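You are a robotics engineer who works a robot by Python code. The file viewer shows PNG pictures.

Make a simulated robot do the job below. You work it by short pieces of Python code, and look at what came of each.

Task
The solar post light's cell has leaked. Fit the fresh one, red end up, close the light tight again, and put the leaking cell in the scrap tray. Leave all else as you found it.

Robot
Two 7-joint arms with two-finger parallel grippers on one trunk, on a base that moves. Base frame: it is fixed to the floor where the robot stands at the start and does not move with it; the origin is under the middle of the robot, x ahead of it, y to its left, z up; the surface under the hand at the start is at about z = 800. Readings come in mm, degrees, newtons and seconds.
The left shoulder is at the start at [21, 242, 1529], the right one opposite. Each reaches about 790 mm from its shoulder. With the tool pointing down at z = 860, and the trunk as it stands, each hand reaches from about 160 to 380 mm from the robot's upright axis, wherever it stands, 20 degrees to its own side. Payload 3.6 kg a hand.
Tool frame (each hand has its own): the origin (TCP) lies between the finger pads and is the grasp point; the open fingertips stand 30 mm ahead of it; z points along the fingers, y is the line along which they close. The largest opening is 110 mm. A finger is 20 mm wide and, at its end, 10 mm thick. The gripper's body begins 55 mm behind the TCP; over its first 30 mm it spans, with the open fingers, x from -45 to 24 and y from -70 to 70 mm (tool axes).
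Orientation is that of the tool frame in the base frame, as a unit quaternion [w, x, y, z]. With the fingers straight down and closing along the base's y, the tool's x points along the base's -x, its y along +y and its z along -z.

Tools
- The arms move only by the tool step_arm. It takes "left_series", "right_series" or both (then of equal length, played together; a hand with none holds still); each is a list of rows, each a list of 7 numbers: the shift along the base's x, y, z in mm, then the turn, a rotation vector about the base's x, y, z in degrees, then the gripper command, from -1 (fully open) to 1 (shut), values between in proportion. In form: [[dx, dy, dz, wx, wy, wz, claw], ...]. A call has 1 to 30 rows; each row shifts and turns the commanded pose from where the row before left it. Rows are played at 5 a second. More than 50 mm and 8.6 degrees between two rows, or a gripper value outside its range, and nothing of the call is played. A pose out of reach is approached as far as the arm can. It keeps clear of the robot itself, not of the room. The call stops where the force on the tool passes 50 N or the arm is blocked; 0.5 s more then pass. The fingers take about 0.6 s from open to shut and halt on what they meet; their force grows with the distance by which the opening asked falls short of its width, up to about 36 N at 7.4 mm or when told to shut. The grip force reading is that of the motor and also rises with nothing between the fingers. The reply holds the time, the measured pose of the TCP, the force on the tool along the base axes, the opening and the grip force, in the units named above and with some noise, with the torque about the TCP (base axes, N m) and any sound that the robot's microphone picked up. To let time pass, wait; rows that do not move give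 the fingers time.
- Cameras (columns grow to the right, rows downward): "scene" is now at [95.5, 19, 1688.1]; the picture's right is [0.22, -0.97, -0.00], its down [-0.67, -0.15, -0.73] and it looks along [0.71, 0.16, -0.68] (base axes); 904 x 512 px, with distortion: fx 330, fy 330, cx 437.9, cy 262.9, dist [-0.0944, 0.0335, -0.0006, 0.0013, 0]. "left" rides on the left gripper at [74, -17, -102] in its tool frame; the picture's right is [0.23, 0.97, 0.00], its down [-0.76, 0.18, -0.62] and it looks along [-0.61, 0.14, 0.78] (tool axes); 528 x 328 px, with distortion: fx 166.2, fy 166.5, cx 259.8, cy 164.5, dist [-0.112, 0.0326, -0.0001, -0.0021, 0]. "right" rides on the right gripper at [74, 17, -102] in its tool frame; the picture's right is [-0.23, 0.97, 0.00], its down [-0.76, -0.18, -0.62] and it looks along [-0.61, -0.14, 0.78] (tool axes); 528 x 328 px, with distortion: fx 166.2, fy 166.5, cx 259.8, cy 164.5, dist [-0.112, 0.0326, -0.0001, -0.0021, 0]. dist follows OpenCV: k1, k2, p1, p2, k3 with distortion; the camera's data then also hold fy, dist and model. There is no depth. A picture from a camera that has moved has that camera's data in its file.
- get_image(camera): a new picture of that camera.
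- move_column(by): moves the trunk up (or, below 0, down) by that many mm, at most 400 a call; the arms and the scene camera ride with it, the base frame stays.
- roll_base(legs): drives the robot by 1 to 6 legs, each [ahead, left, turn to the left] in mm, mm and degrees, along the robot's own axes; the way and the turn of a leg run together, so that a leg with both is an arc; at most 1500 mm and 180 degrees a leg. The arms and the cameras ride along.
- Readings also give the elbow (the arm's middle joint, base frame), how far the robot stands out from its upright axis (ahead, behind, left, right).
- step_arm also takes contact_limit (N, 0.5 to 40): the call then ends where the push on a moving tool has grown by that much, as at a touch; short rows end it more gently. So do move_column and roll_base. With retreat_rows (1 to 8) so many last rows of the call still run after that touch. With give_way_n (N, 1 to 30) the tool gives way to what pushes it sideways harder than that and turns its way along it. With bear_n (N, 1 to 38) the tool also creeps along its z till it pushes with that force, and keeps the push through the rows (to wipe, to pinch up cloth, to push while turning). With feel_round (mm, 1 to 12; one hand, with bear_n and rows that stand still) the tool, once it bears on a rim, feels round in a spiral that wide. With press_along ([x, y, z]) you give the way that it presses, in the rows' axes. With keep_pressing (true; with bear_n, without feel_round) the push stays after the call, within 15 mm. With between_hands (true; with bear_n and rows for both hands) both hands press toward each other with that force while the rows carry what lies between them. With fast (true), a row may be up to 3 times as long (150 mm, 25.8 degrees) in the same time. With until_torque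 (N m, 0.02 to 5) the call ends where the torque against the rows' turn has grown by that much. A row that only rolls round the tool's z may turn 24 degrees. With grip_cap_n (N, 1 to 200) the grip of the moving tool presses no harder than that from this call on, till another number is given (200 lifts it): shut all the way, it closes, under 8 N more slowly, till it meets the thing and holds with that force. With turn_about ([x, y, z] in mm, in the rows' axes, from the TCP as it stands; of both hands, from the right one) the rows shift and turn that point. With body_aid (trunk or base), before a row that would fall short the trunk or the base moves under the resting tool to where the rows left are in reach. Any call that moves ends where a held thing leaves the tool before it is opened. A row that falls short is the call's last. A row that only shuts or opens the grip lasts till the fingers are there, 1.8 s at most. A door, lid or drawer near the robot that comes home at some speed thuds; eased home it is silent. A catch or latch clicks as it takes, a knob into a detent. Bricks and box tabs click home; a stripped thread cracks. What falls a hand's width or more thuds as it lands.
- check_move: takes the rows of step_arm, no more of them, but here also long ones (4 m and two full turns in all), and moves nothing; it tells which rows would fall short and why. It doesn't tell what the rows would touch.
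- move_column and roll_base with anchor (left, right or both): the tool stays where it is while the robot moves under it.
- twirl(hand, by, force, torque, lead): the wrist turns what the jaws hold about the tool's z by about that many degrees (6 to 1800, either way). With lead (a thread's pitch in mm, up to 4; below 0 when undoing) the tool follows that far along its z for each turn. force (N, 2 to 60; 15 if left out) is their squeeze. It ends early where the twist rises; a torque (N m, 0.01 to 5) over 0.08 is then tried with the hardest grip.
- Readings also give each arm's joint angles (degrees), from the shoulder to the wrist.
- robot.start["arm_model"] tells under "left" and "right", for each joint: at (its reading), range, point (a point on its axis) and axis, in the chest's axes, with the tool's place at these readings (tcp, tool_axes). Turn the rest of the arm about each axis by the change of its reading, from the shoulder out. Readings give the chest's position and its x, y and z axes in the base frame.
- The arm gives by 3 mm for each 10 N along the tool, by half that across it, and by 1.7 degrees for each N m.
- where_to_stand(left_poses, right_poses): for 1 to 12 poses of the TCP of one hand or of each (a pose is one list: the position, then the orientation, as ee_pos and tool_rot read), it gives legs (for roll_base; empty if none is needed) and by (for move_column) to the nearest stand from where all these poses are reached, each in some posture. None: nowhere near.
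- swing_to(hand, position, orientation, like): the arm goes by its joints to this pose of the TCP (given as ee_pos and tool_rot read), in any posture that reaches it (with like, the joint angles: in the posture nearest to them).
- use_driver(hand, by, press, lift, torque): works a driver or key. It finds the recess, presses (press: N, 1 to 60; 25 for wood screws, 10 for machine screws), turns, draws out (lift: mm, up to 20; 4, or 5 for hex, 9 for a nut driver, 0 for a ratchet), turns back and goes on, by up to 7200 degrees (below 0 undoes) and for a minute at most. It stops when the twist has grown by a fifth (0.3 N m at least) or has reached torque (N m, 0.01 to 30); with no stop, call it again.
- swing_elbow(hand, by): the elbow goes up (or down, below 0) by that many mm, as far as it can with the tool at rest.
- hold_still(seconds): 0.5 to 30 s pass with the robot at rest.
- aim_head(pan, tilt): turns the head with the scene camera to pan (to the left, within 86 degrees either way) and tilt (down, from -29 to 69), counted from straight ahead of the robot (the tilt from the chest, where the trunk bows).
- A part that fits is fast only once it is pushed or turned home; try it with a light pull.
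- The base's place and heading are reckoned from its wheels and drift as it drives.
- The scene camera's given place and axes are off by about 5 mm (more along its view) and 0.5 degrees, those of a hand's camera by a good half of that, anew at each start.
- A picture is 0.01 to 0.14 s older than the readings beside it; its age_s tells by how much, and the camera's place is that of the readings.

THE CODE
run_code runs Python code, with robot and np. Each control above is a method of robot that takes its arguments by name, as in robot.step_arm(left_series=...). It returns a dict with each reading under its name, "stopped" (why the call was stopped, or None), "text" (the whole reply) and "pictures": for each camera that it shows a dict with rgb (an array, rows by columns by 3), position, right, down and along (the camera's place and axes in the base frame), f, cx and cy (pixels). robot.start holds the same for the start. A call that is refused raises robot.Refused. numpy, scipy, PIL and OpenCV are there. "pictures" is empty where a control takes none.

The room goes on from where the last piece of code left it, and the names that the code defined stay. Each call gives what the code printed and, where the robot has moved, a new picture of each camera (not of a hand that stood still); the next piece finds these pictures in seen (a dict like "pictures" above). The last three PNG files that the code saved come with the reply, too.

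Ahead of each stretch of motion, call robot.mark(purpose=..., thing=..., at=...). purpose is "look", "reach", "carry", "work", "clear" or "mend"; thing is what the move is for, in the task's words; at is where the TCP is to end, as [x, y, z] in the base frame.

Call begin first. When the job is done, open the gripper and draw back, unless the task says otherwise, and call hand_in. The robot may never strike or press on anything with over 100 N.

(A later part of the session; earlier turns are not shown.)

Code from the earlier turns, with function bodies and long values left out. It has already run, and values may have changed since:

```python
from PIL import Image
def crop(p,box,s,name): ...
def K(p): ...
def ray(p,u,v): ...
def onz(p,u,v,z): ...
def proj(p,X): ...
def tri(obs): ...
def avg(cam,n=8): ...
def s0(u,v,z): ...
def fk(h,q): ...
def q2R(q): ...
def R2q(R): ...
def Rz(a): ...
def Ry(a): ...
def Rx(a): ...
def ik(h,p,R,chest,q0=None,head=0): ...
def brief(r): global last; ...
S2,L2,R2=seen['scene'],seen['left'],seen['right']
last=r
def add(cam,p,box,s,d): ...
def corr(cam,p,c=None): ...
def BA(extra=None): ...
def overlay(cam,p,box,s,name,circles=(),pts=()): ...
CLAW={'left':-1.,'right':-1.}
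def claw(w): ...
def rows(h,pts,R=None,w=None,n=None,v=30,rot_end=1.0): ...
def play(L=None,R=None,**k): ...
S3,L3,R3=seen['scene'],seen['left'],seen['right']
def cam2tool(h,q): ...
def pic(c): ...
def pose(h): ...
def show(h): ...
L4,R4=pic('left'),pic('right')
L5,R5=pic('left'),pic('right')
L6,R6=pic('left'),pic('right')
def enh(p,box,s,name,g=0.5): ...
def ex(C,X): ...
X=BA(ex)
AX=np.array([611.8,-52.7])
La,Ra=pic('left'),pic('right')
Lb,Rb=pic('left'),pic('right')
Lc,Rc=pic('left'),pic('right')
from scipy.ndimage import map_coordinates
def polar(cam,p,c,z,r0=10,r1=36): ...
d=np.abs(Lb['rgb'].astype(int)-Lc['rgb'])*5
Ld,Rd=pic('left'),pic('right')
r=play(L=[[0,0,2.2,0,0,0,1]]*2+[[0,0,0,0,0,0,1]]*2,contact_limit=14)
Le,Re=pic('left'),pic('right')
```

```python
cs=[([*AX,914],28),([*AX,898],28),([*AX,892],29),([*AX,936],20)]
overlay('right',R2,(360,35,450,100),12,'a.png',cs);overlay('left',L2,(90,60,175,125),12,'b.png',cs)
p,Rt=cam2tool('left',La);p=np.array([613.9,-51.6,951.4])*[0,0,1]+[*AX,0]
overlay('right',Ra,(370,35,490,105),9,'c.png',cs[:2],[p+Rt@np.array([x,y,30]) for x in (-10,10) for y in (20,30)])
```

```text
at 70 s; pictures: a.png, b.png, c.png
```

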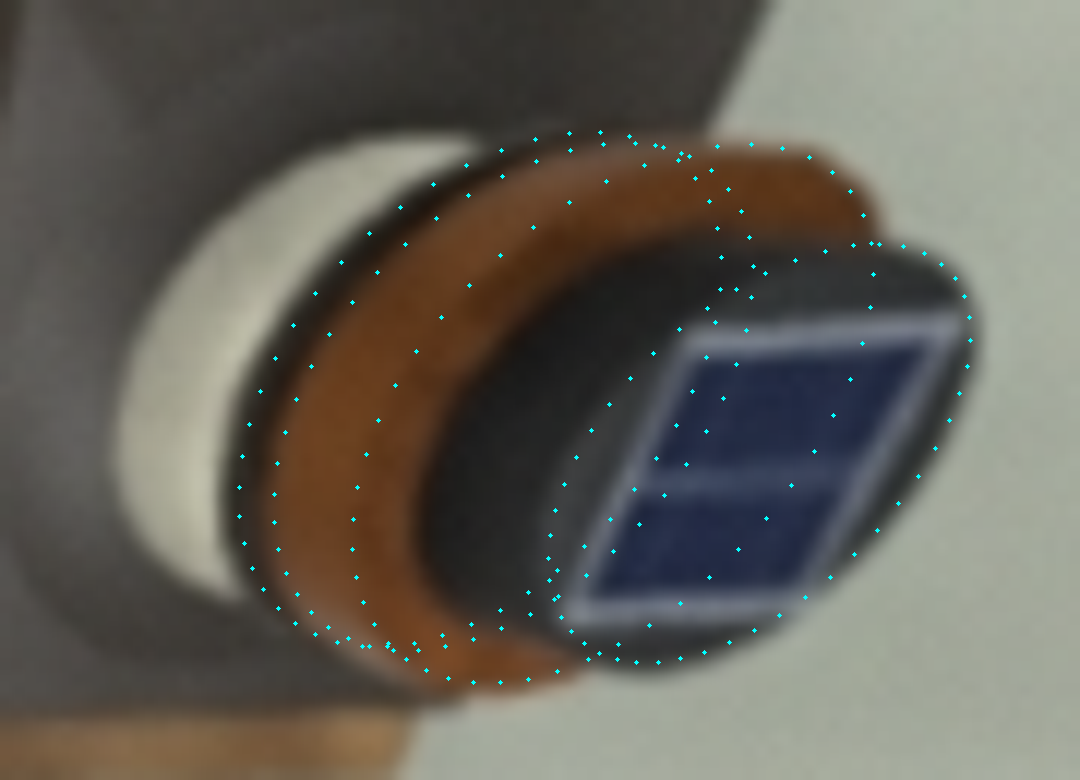

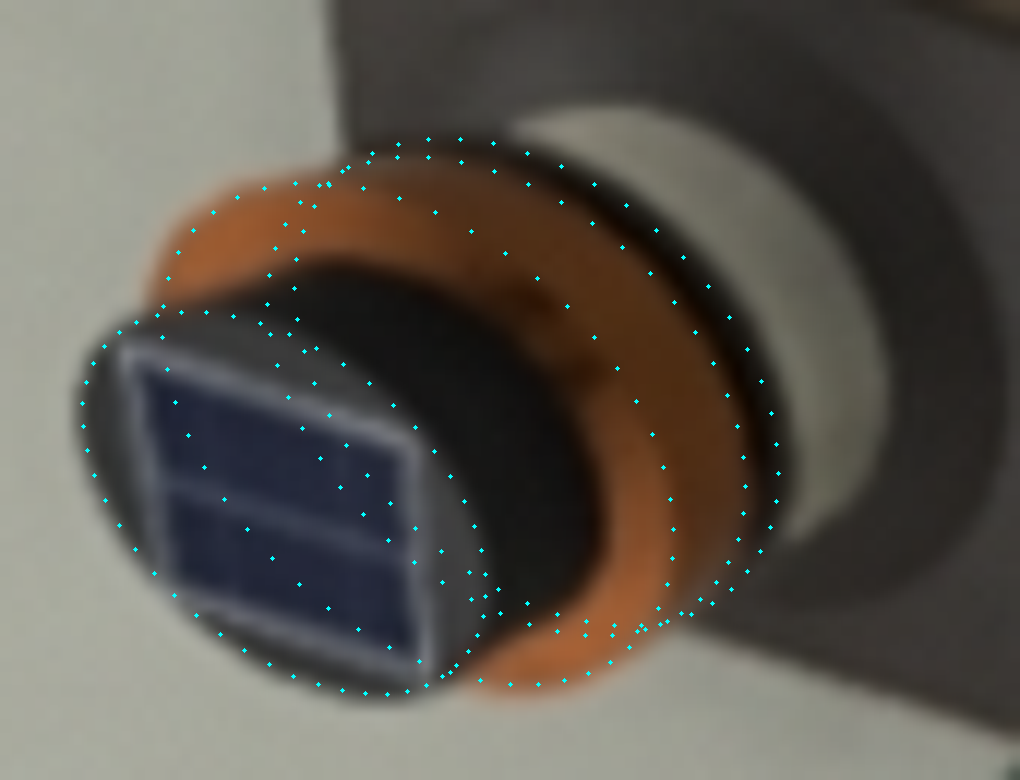

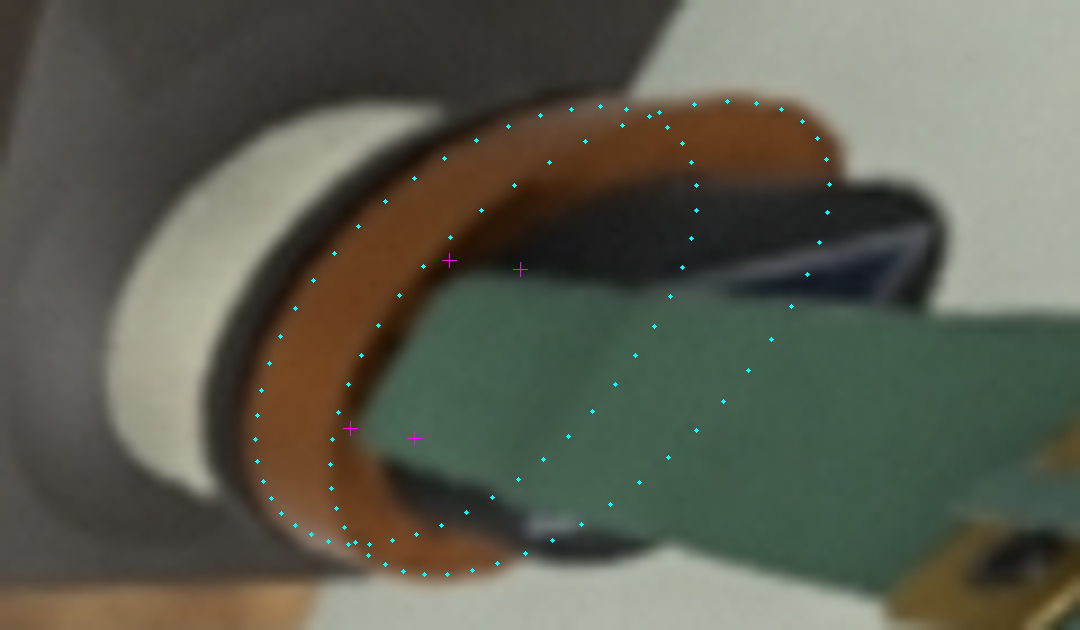

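```python
robot.mark(purpose="reach",thing="the light's orange ring",at=[613.5,-53,931.5])
c=claw(76)
r=play(L=[[-.5,0,-3,0,0,0,1],[-.3,0,-2.6,0,0,0,1],[0,0,0,0,0,0,c],[0,0,-6,0,0,0,c],[0,0,-9,0,0,0,c],[0,0,-4.5,0,0,0,c]]);show('left')
r=play(L=[[0,0,0,0,0,0,1]]*3);show('left');print(r.get('left_mean force'))
Lf,Rf=pic('left'),pic('right')
overlay('right',Rf,(320,0,528,120),5.5,'b.png',[],[X[k] for k in X])
overlay('left',Lf,(170,0,350,195),5,'a.png',[],[X[k] for k in X])
```

```text
t 71.7 stopped: None
  left [612.2, -55.3, 930.5] [-0.001, 0.995, 0.099, 0.003] F [0.5, -0.6, 0.0] T [0.02, 0.02, -0.01] w 76.2 g 0.1 q [52.1, -4.7, -66.7, 51.8, 73.9, -99.9, -87.1]
  right [604.1, -273.3, 1026.5] [0.0, 0.001, 1.0, 0.0] F [1.0, 0.4, -0.3] T [0.0, 0.02, -0.03] w 110.1 g 0.0 q [29.5, -10.8, 10.1, 93.1, 89.2, 164.4, 93.4]
  >> left joints allow a turn about the tool's z of: [80.0, -270.0]
left settled [611.4 -55.3 931.2] yaw,pitch,roll [-168.74   -0.3     0.22]
t 73.0 stopped: None
  left [614.7, -53.2, 929.9] [-0.005, 0.995, 0.099, 0.003] F [0.5, 2.8, 1.0] T [0.14, -0.04, -0.02] w 56.8 g 35.9 q [52.2, -4.8, -66.7, 51.4, 73.9, -100.2, -87.0]
  right [604.1, -272.8, 1026.6] [0.0, 0.001, 1.0, 0.0] F [0.6, 0.6, 0.2] T [-0.02, 0.02, 0.01] w 110.1 g 0.1 q [29.5, -10.8, 10.1, 93.1, 89.2, 164.4, 93.4]
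  >> left joints allow a turn about the tool's z of: [80.0, -270.0]
left settled [611.1 -53.7 930.9] yaw,pitch,roll [-168.66   -0.25    0.68]
[0.14, 1.82, 0.84]
at 73 s; pictures: scene, left, b.png, a.png
```

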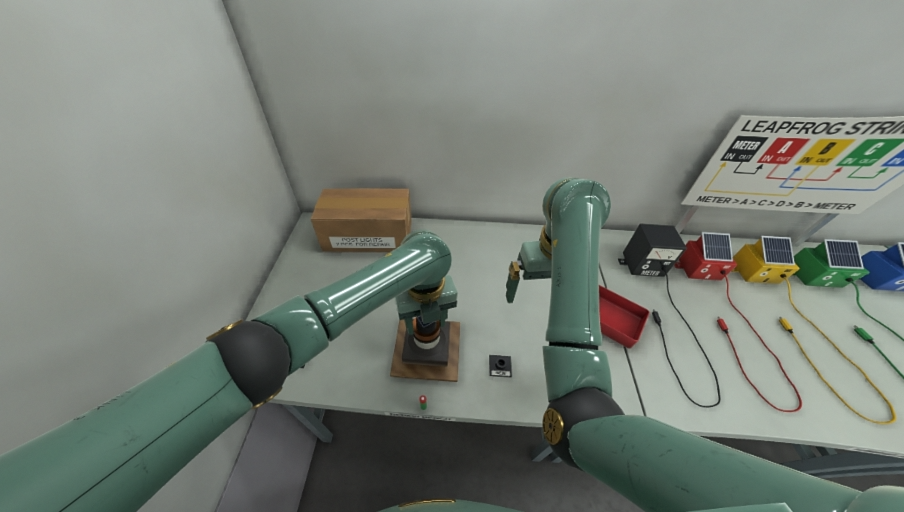

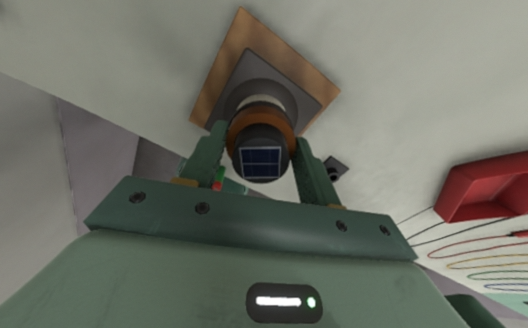

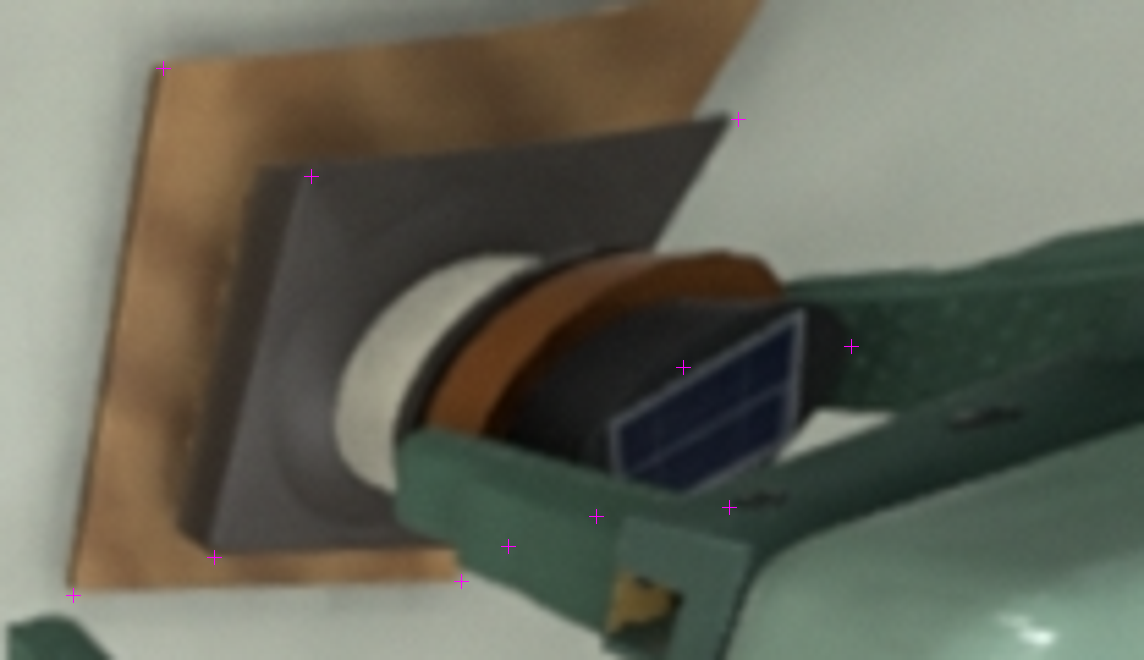

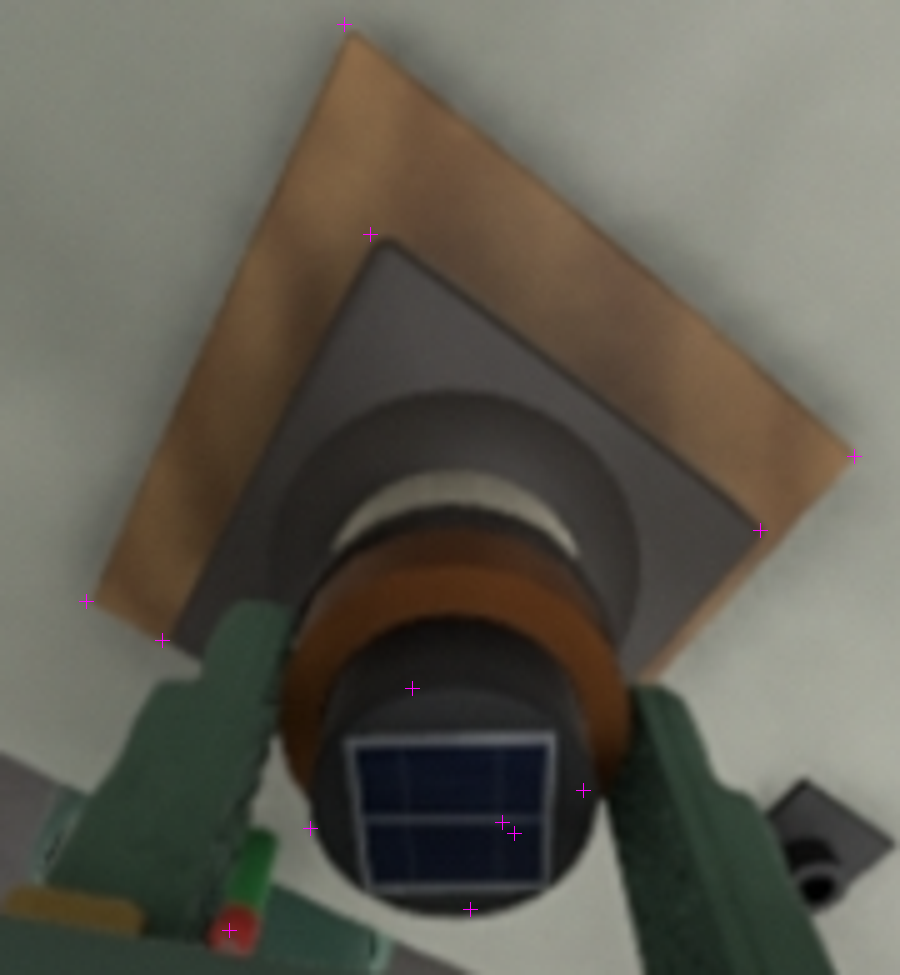

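```python
robot.mark(purpose="work",thing="the light's orange ring",at=[613.5,-53,930])
r=play(L=[[0,0,0,0,0,4,1]]*4,bear_n=22,until_torque=1.4);show('left')
Lg,Rg=pic('left'),pic('right')
overlay('right',Rg,(320,0,528,120),5.5,'b.png',[],[X[k] for k in X])
overlay('left',Lg,(170,0,350,195),5,'a.png',[],[X[k] for k in X])
```

```text
t 74.2 stopped: None
  left [613.5, -51.3, 927.4] [-0.003, 0.972, 0.235, 0.003] F [-2.7, 7.8, 21.0] T [0.33, 0.16, -0.06] w 56.4 g 35.1 q [51.6, -5.4, -65.1, 50.3, 72.4, -100.1, -72.4]
  right [602.0, -271.6, 1028.4] [0.001, 0.001, 1.0, 0.0] F [0.2, -0.4, 0.3] T [-0.03, 0.0, 0.01] w 110.1 g 0.0 q [29.5, -10.8, 10.0, 93.1, 89.3, 164.4, 93.5]
  >> left joints allow a turn about the tool's z of: [100.0, -250.0]
left settled [611.5 -52.4 930.4] yaw,pitch,roll [-152.83   -0.34    0.46]
at 74 s; pictures: scene, left, b.png, a.png
```

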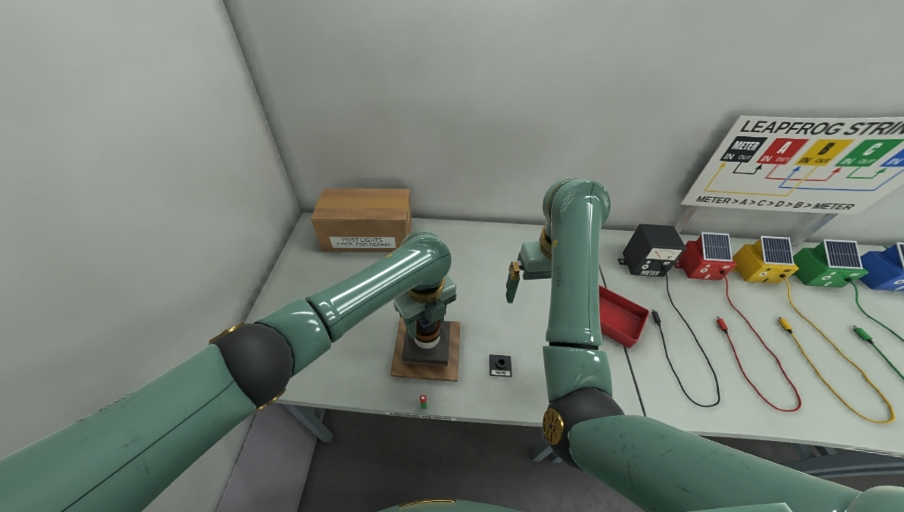

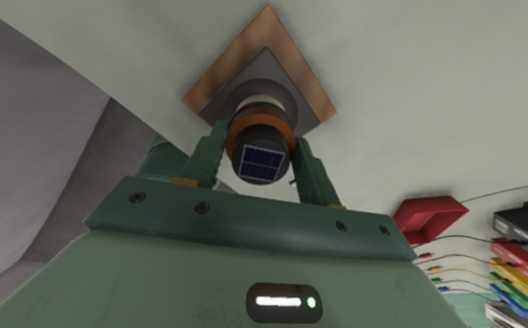

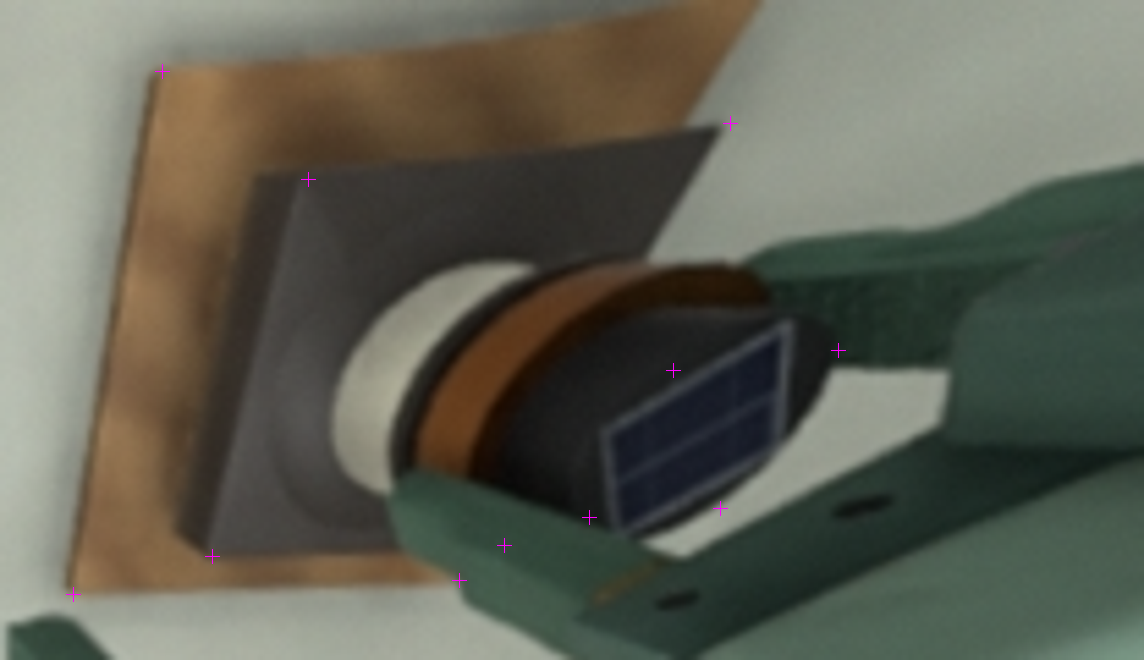

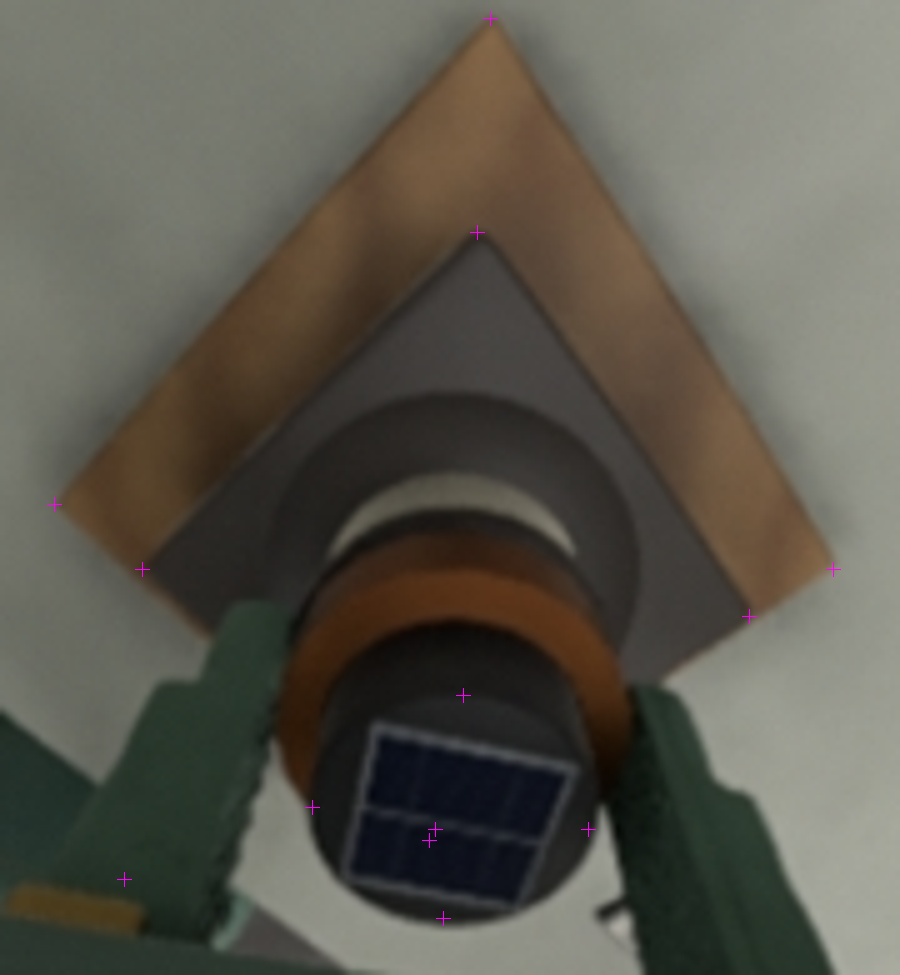

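```python
r=play(L=[[0,0,0,0,0,a,1] for a in [6,12]+[18]*11+[10]],bear_n=8,until_torque=0.4);show('left')
Lh,Rh=pic('left'),pic('right')
overlay('right',Rh,(320,0,528,120),5.5,'b.png',[],[X[k] for k in X])
overlay('left',Lh,(170,0,350,195),5,'a.png',[],[X[k] for k in X])
```

```text
t 77.4 stopped: None
  left [612.8, -54.0, 931.3] [-0.002, -0.597, 0.802, -0.003] F [-3.1, 2.8, 8.4] T [0.01, 0.03, -0.06] w 56.4 g 34.8 q [38.8, -16.5, -29.1, 51.5, 41.4, -110.6, 141.9]
  right [603.0, -273.2, 1027.1] [0.0, 0.001, 1.0, 0.0] F [-0.4, 0.4, 0.5] T [-0.02, -0.02, -0.01] w 110.1 g 0.0 q [29.6, -10.8, 10.1, 93.1, 89.2, 164.4, 93.4]
  >> left joints allow a turn about the tool's z of: [320.0, 0.0]
left settled [612.2 -55.6 931.4] yaw,pitch,roll [73.22 -0.08 -0.36]
at 77 s; pictures: scene, left, b.png, a.png
```

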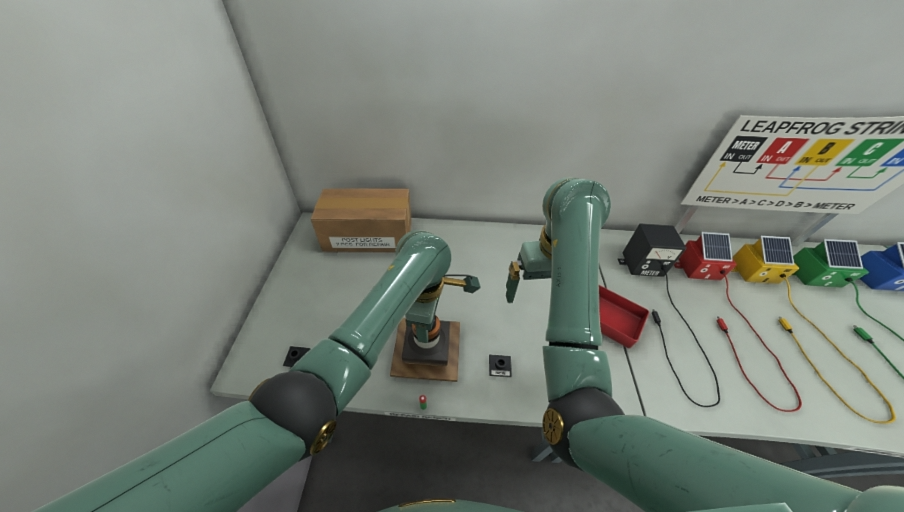

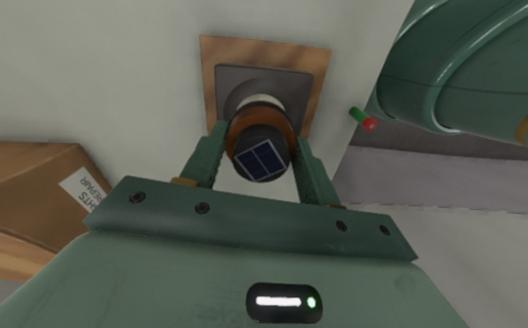

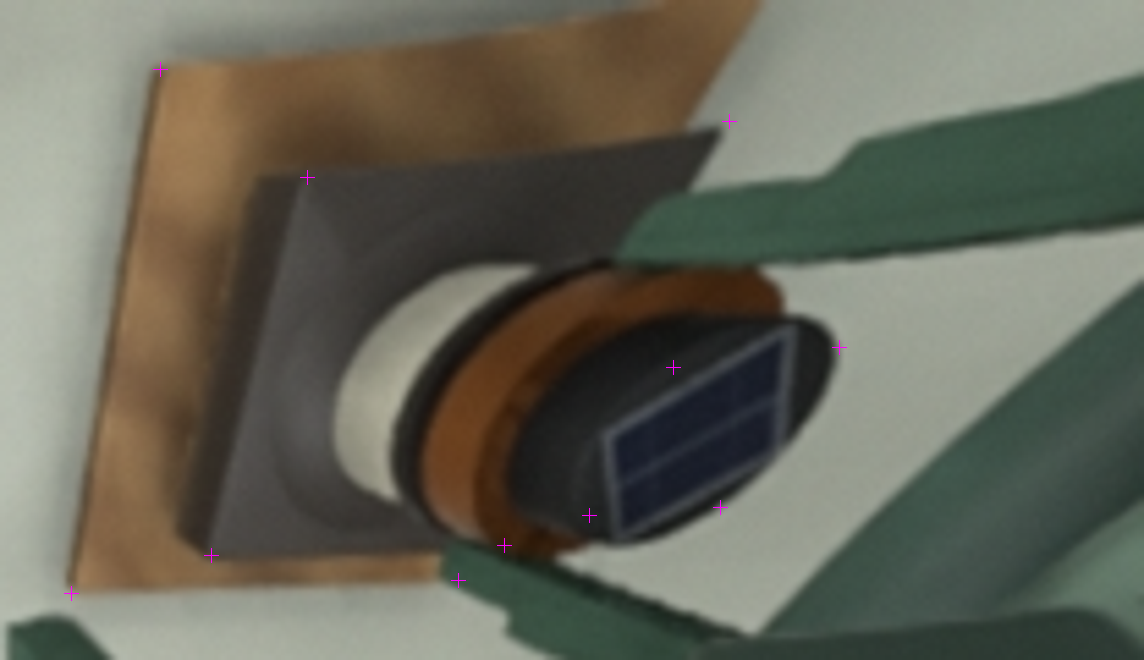

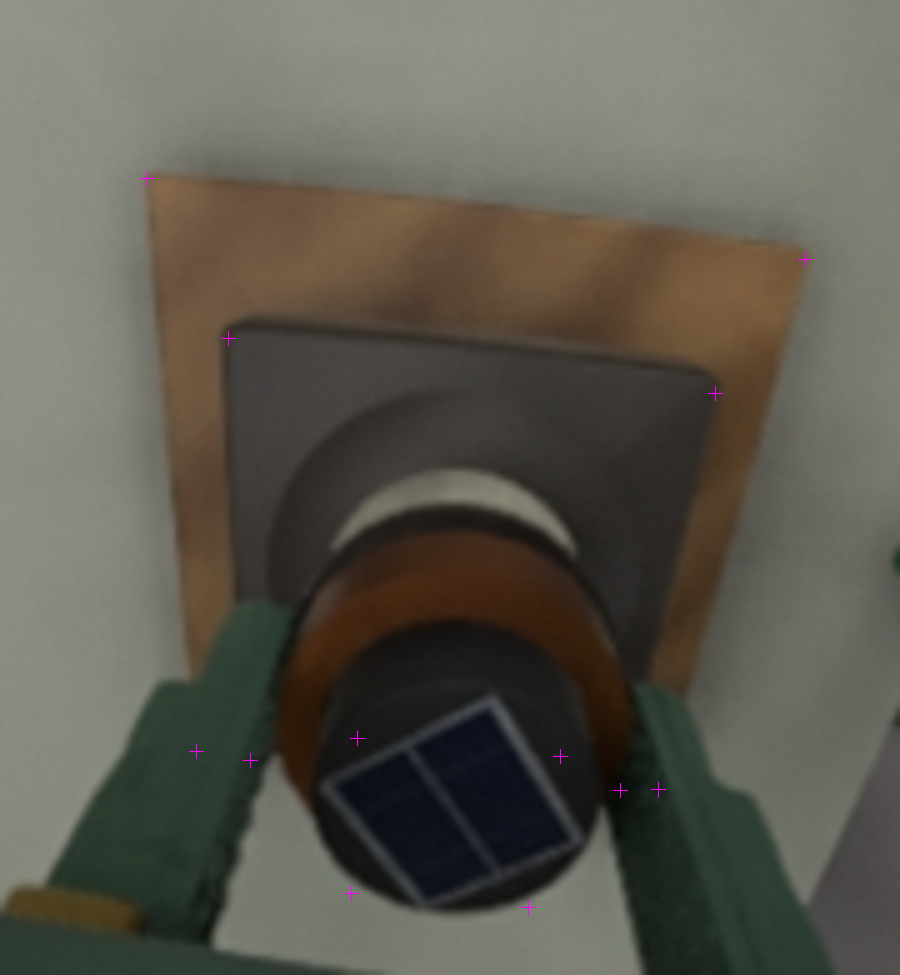

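```python
c=claw(68)
r=play(L=[[0,0,3.2,0,0,0,c]]+[[0,0,0,0,0,-a,c] for a in [12]+[24]*9+[12]]);show('left')
r=robot.twirl(hand='left',by=-600,force=25,torque=0.3,lead=-3);brief(r);show('left')
Li,Ri=pic('left'),pic('right')
overlay('right',Ri,(320,0,528,120),5.5,'b.png',[],[X[k] for k in X])
overlay('left',Li,(170,0,350,195),5,'a.png',[],[X[k] for k in X])
```

```text
t 80.3 stopped: None
  left [612.8, -53.6, 931.6] [-0.002, 0.993, 0.117, 0.001] F [1.2, 0.7, 0.9] T [0.0, 0.02, -0.03] w 68.1 g 0.0 q [50.2, -5.5, -61.9, 51.9, 70.7, -102.3, -85.9]
  right [603.4, -272.5, 1028.7] [0.0, 0.001, 1.0, 0.0] F [-0.2, -0.5, -0.3] T [-0.01, -0.04, -0.02] w 110.1 g 0.1 q [29.5, -10.8, 10.0, 93.0, 89.2, 164.4, 93.5]
  >> left joints allow a turn about the tool's z of: [80.0, -230.0]
left settled [612.4 -54.3 933.4] yaw,pitch,roll [-1.6663e+02 -1.4000e-01  2.0000e-01]
t 101.1 stopped: it has come off its thread and is still held
  left [613.1, -51.7, 941.9] [-0.001, -0.291, 0.957, 0.0] F [0.2, 0.8, 0.0] T [-0.04, 0.01, 0.0] w 56.9 g 22.1 q [52.9, -3.5, -67.2, 53.9, 76.4, -101.7, 116.9]
  right [603.4, -272.4, 1028.7] [0.0, 0.001, 1.0, 0.0] F [-0.5, -0.1, 0.1] T [-0.01, 0.02, 0.01] w 110.1 g 0.0 q [29.5, -10.6, 9.8, 93.0, 89.8, 164.2, 94.0]
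  >> fingers rolled: -561.0
  >> strokes: 4
  >> stopped: it has come off its thread and is still held
left settled [612.6 -52.4 941.2] yaw,pitch,roll [33.94  0.09 -0.  ]
at 101 s; pictures: scene, left, b.png, a.png
```

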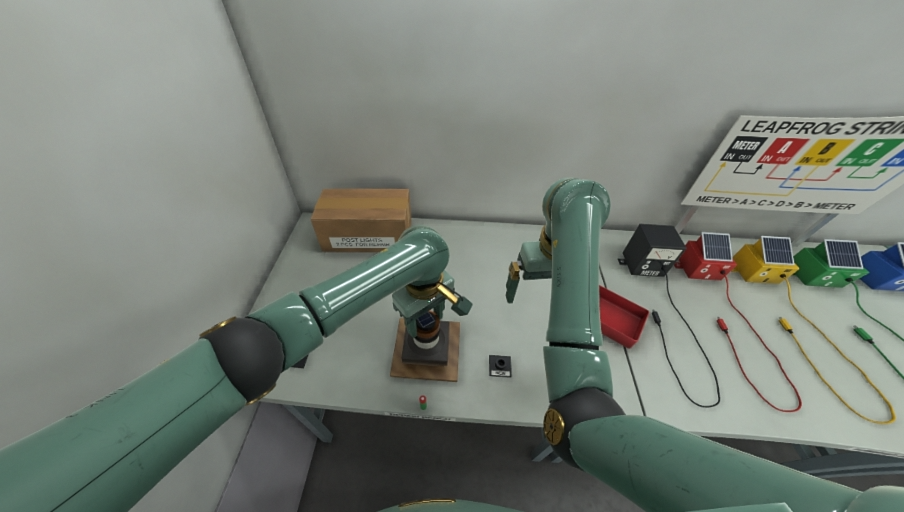

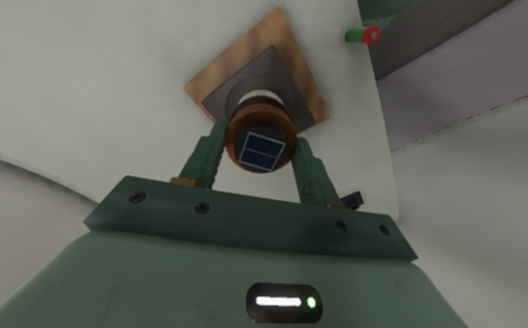

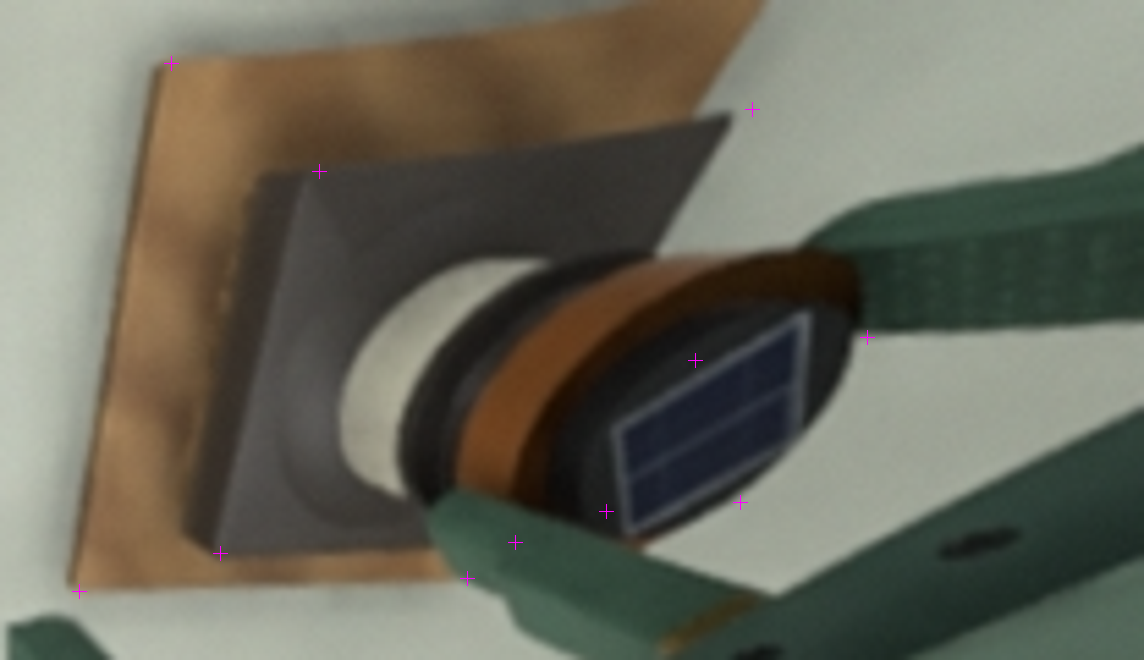

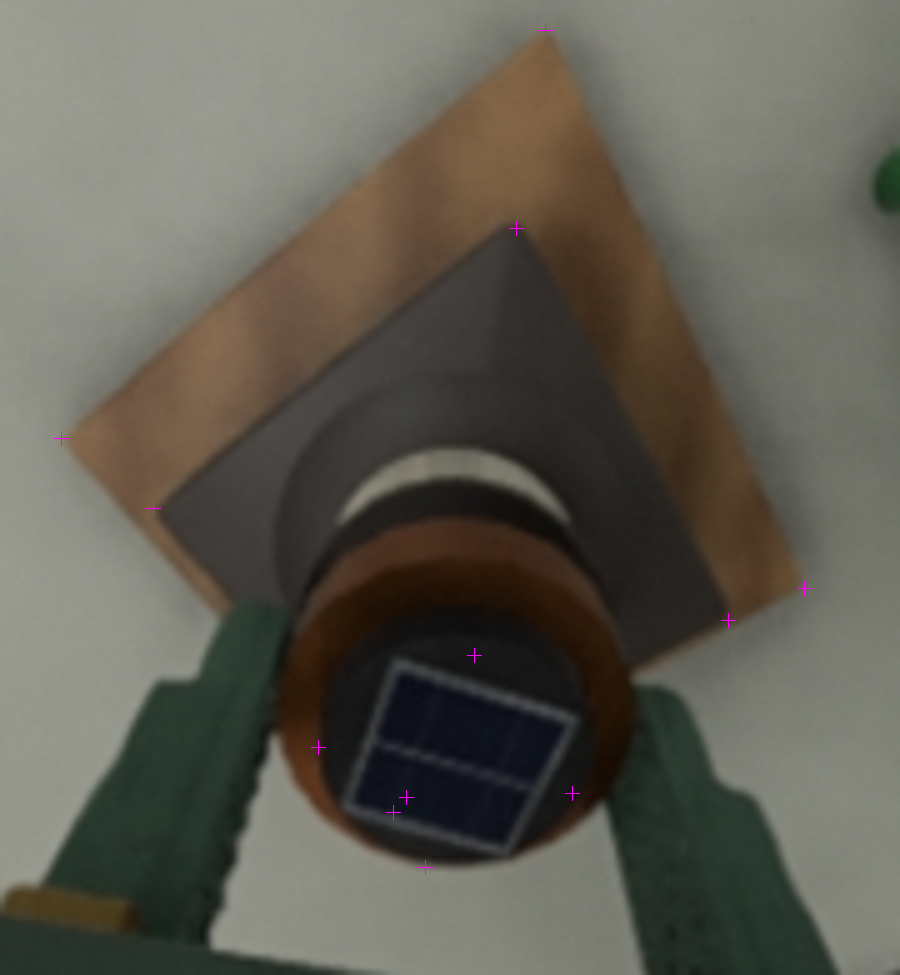

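```python
RING_OFF=(np.array(last['left_ee_pos']),pose('left'))
robot.mark(purpose="carry",thing="the light's orange ring",at=[600,110,832])
r=play(L=[[0,0,d,0,0,0,1] for d in (4,7,9,10,8,4)],grip_cap_n=25);show('left')
Lj,Rj=pic('left'),pic('right')
enh(Rj,(340,0,528,120),6,'b.png',.8)
enh(Lj,(190,60,330,195),7,'a.png',.7)
```

```text
t 102.6 stopped: None
  left [612.7, -50.4, 981.3] [-0.001, -0.291, 0.957, 0.0] F [1.6, 0.1, 0.0] T [-0.01, 0.05, -0.05] w 56.9 g 21.6 q [54.7, -1.2, -65.5, 62.0, 82.1, -110.9, 124.3]
  right [603.4, -272.3, 1028.7] [0.0, 0.001, 1.0, 0.0] F [0.1, 0.2, 1.2] T [-0.04, 0.02, -0.03] w 110.1 g 0.0 q [29.5, -10.6, 9.8, 93.0, 89.8, 164.2, 94.0]
  >> left joints allow a turn about the tool's z of: [290.0, -50.0]
left settled [612.3 -52.1 983.3] yaw,pitch,roll [3.39e+01 1.30e-01 3.00e-02]
at 103 s; pictures: scene, left, b.png, a.png
```

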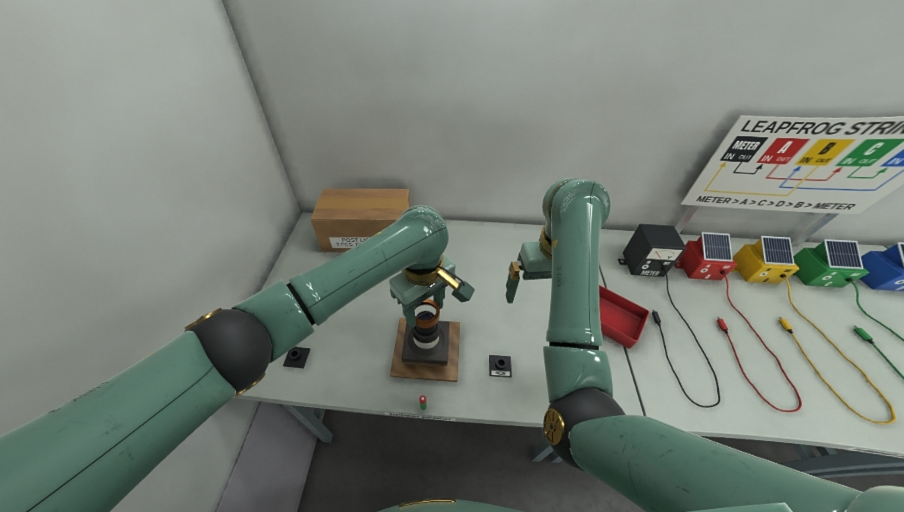

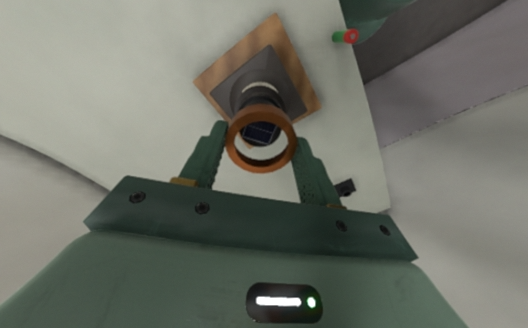

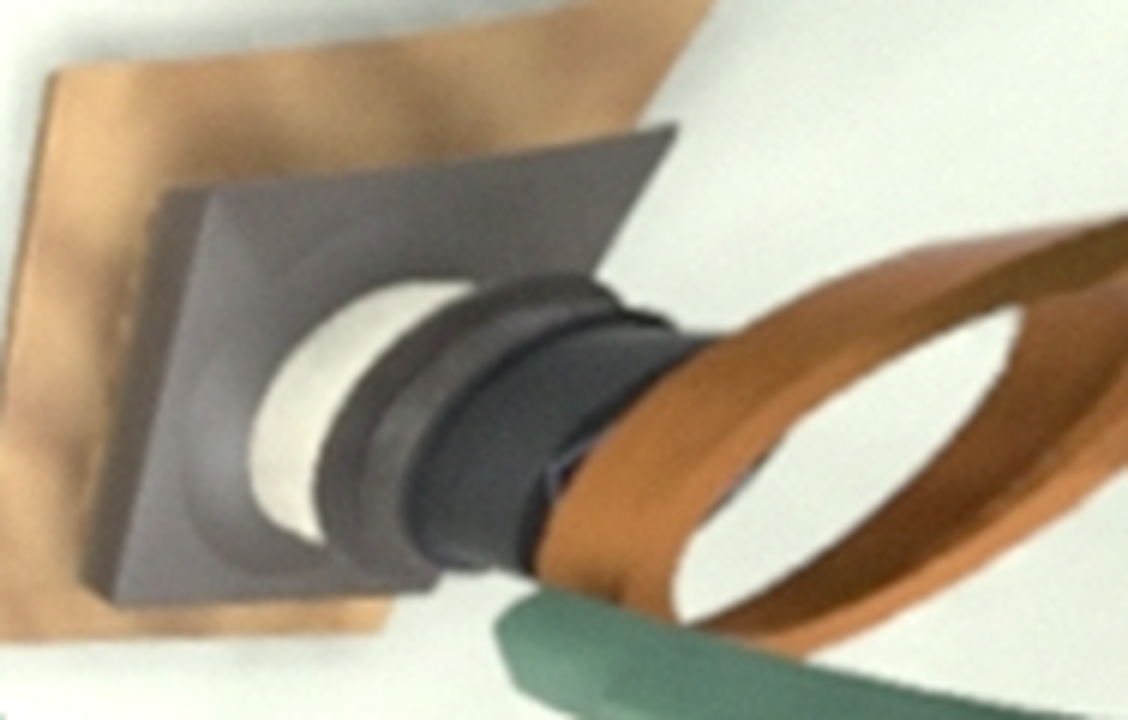

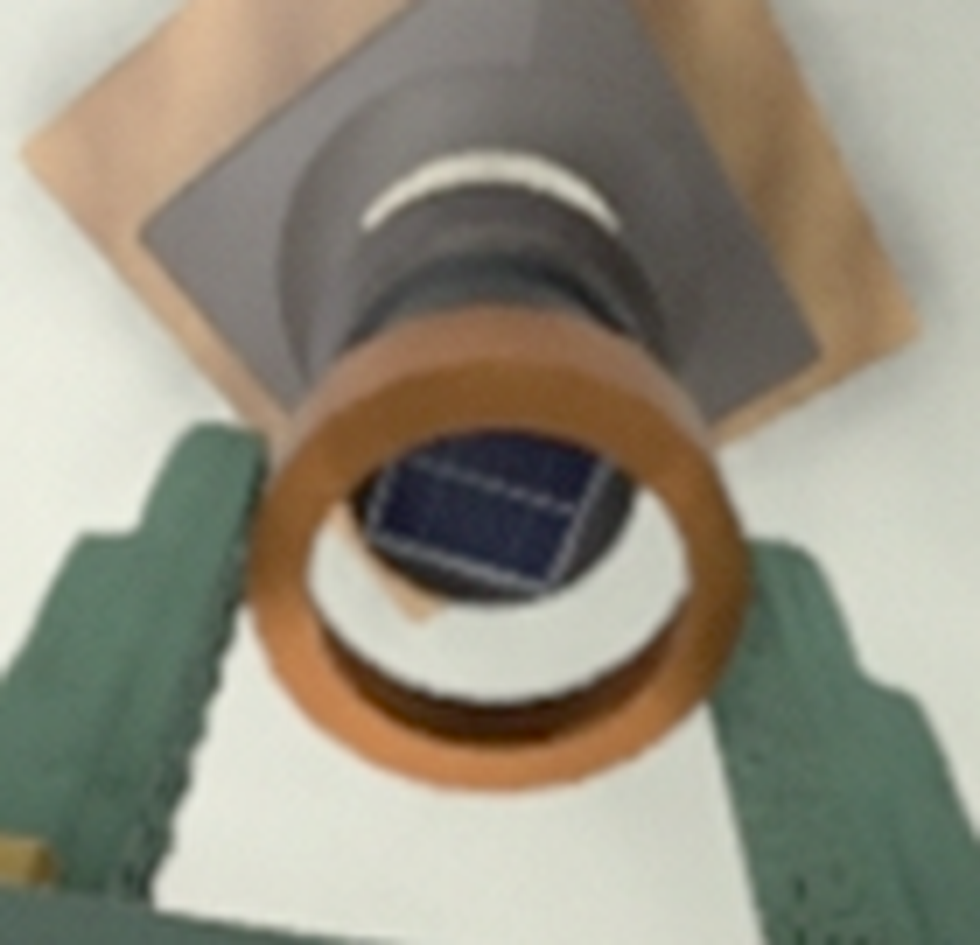

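```python
Ls=rows('left',[[608,10,984],[602,85,935],[600,105,880],[600,105,843]])
print(robot.check_move(left_series=Ls+[[0,0,-15,0,0,0,1]])['text'])
r=play(L=Ls);show('left')
r=play(L=[[0,0,-3,0,0,0,1]]*6,contact_limit=3);show('left')
```

```text
every row is in reach
t 105.0 stopped: None
  left [598.3, 105.1, 842.6] [-0.001, -0.291, 0.957, 0.0] F [0.3, 0.0, 0.2] T [0.0, -0.02, 0.02] w 56.9 g 21.5 q [41.2, 15.3, -62.9, 59.6, 68.8, -87.2, 98.6]
  right [603.3, -272.3, 1028.8] [0.0, 0.001, 1.0, 0.0] F [-0.2, 0.4, 0.1] T [0.01, -0.01, 0.0] w 110.1 g 0.0 q [29.5, -10.6, 9.8, 93.0, 89.8, 164.2, 94.0]
  >> left joints allow a turn about the tool's z of: [270.0, -80.0]
left settled [596.9 104.6 843.6] yaw,pitch,roll [ 3.382e+01  9.000e-02 -1.000e-02]
t 106.5 stopped: stopped in row 5 (left hand): the force on the tool changed by as much as was asked; the commanded pose now lies on the row's line, as far along as the tool got
  left [598.7, 105.8, 833.4] [-0.001, -0.291, 0.957, 0.0] F [0.1, 0.2, -0.4] T [0.05, -0.01, -0.03] w 56.9 g 21.2 q [41.1, 14.0, -63.0, 56.4, 67.8, -85.0, 96.6]
  right [603.1, -272.5, 1028.8] [0.0, 0.001, 1.0, 0.0] F [0.0, 0.1, 0.8] T [0.03, 0.03, 0.01] w 110.1 g 0.0 q [29.5, -10.6, 9.8, 93.0, 89.7, 164.2, 93.9]
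  >> left joints allow a turn about the tool's z of: [270.0, -80.0]
  >> stopped in row 5 (left hand): the force on the tool changed by as much as was asked; the commanded pose now lies on the row's line, as far along as the tool got
left settled [599.3 105.6 834.3] yaw,pitch,roll [33.91  0.12  0.13]
at 107 s; pictures: scene, left
```

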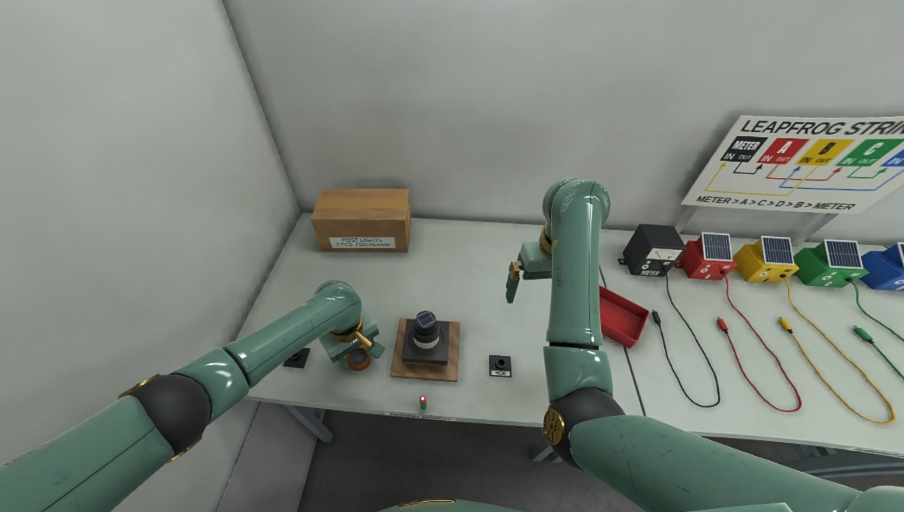

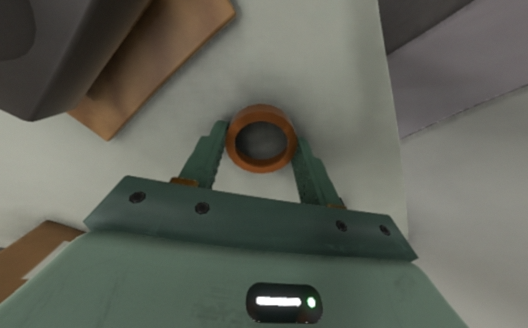

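```python
RING_DOWN=(np.array(last['left_ee_pos']),pose('left'));Lring=pic('left');Rtop=pic('right');Stop=pic('scene')
def pose(h):
    p,Rt=cam2tool(h,pic(h));return (p+np.array(last[h+'_ee_pos']))/2,Rt
overlay('right',Rtop,(370,35,490,105),9,'c.png',[([*AX,910],23),([*AX,898],30),([*AX,936],20)])
robot.mark(purpose="reach",thing="the light's solar top",at=[612.5,-52.3,947])
CLAW['left']=claw(70)
Ls=[[0,0,0,0,0,0,claw(70)]]+rows('left',[[599,105.6,880],[602,88,945],[608,20,988],[612.5,-45,988],[612.5,-52.3,978]])
r=play(L=Ls,grip_cap_n=200);show('left')
Lk=pic('left');overlay('left',Lk,(170,0,350,195),5,'a.png',[([*AX,936],20)],[X[k] for k in X if k[0]!='p'])
```

```text
t 109.6 stopped: None
  left [613.5, -51.4, 975.6] [-0.002, -0.291, 0.957, 0.001] F [0.2, -0.5, 0.6] T [-0.02, -0.02, 0.02] w 70.1 g 0.1 q [53.8, -2.0, -64.1, 60.5, 80.3, -110.6, 122.8]
  right [603.4, -272.5, 1028.7] [0.0, 0.001, 1.0, 0.0] F [0.0, 0.0, -0.6] T [0.01, -0.04, -0.02] w 110.1 g 0.1 q [29.5, -10.6, 9.8, 93.0, 89.8, 164.2, 94.0]
  >> left joints allow a turn about the tool's z of: [290.0, -50.0]
left settled [612.9 -51.8 976.6] yaw,pitch,roll [33.88  0.29  0.22]
at 110 s; pictures: scene, left, c.png, a.png
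```

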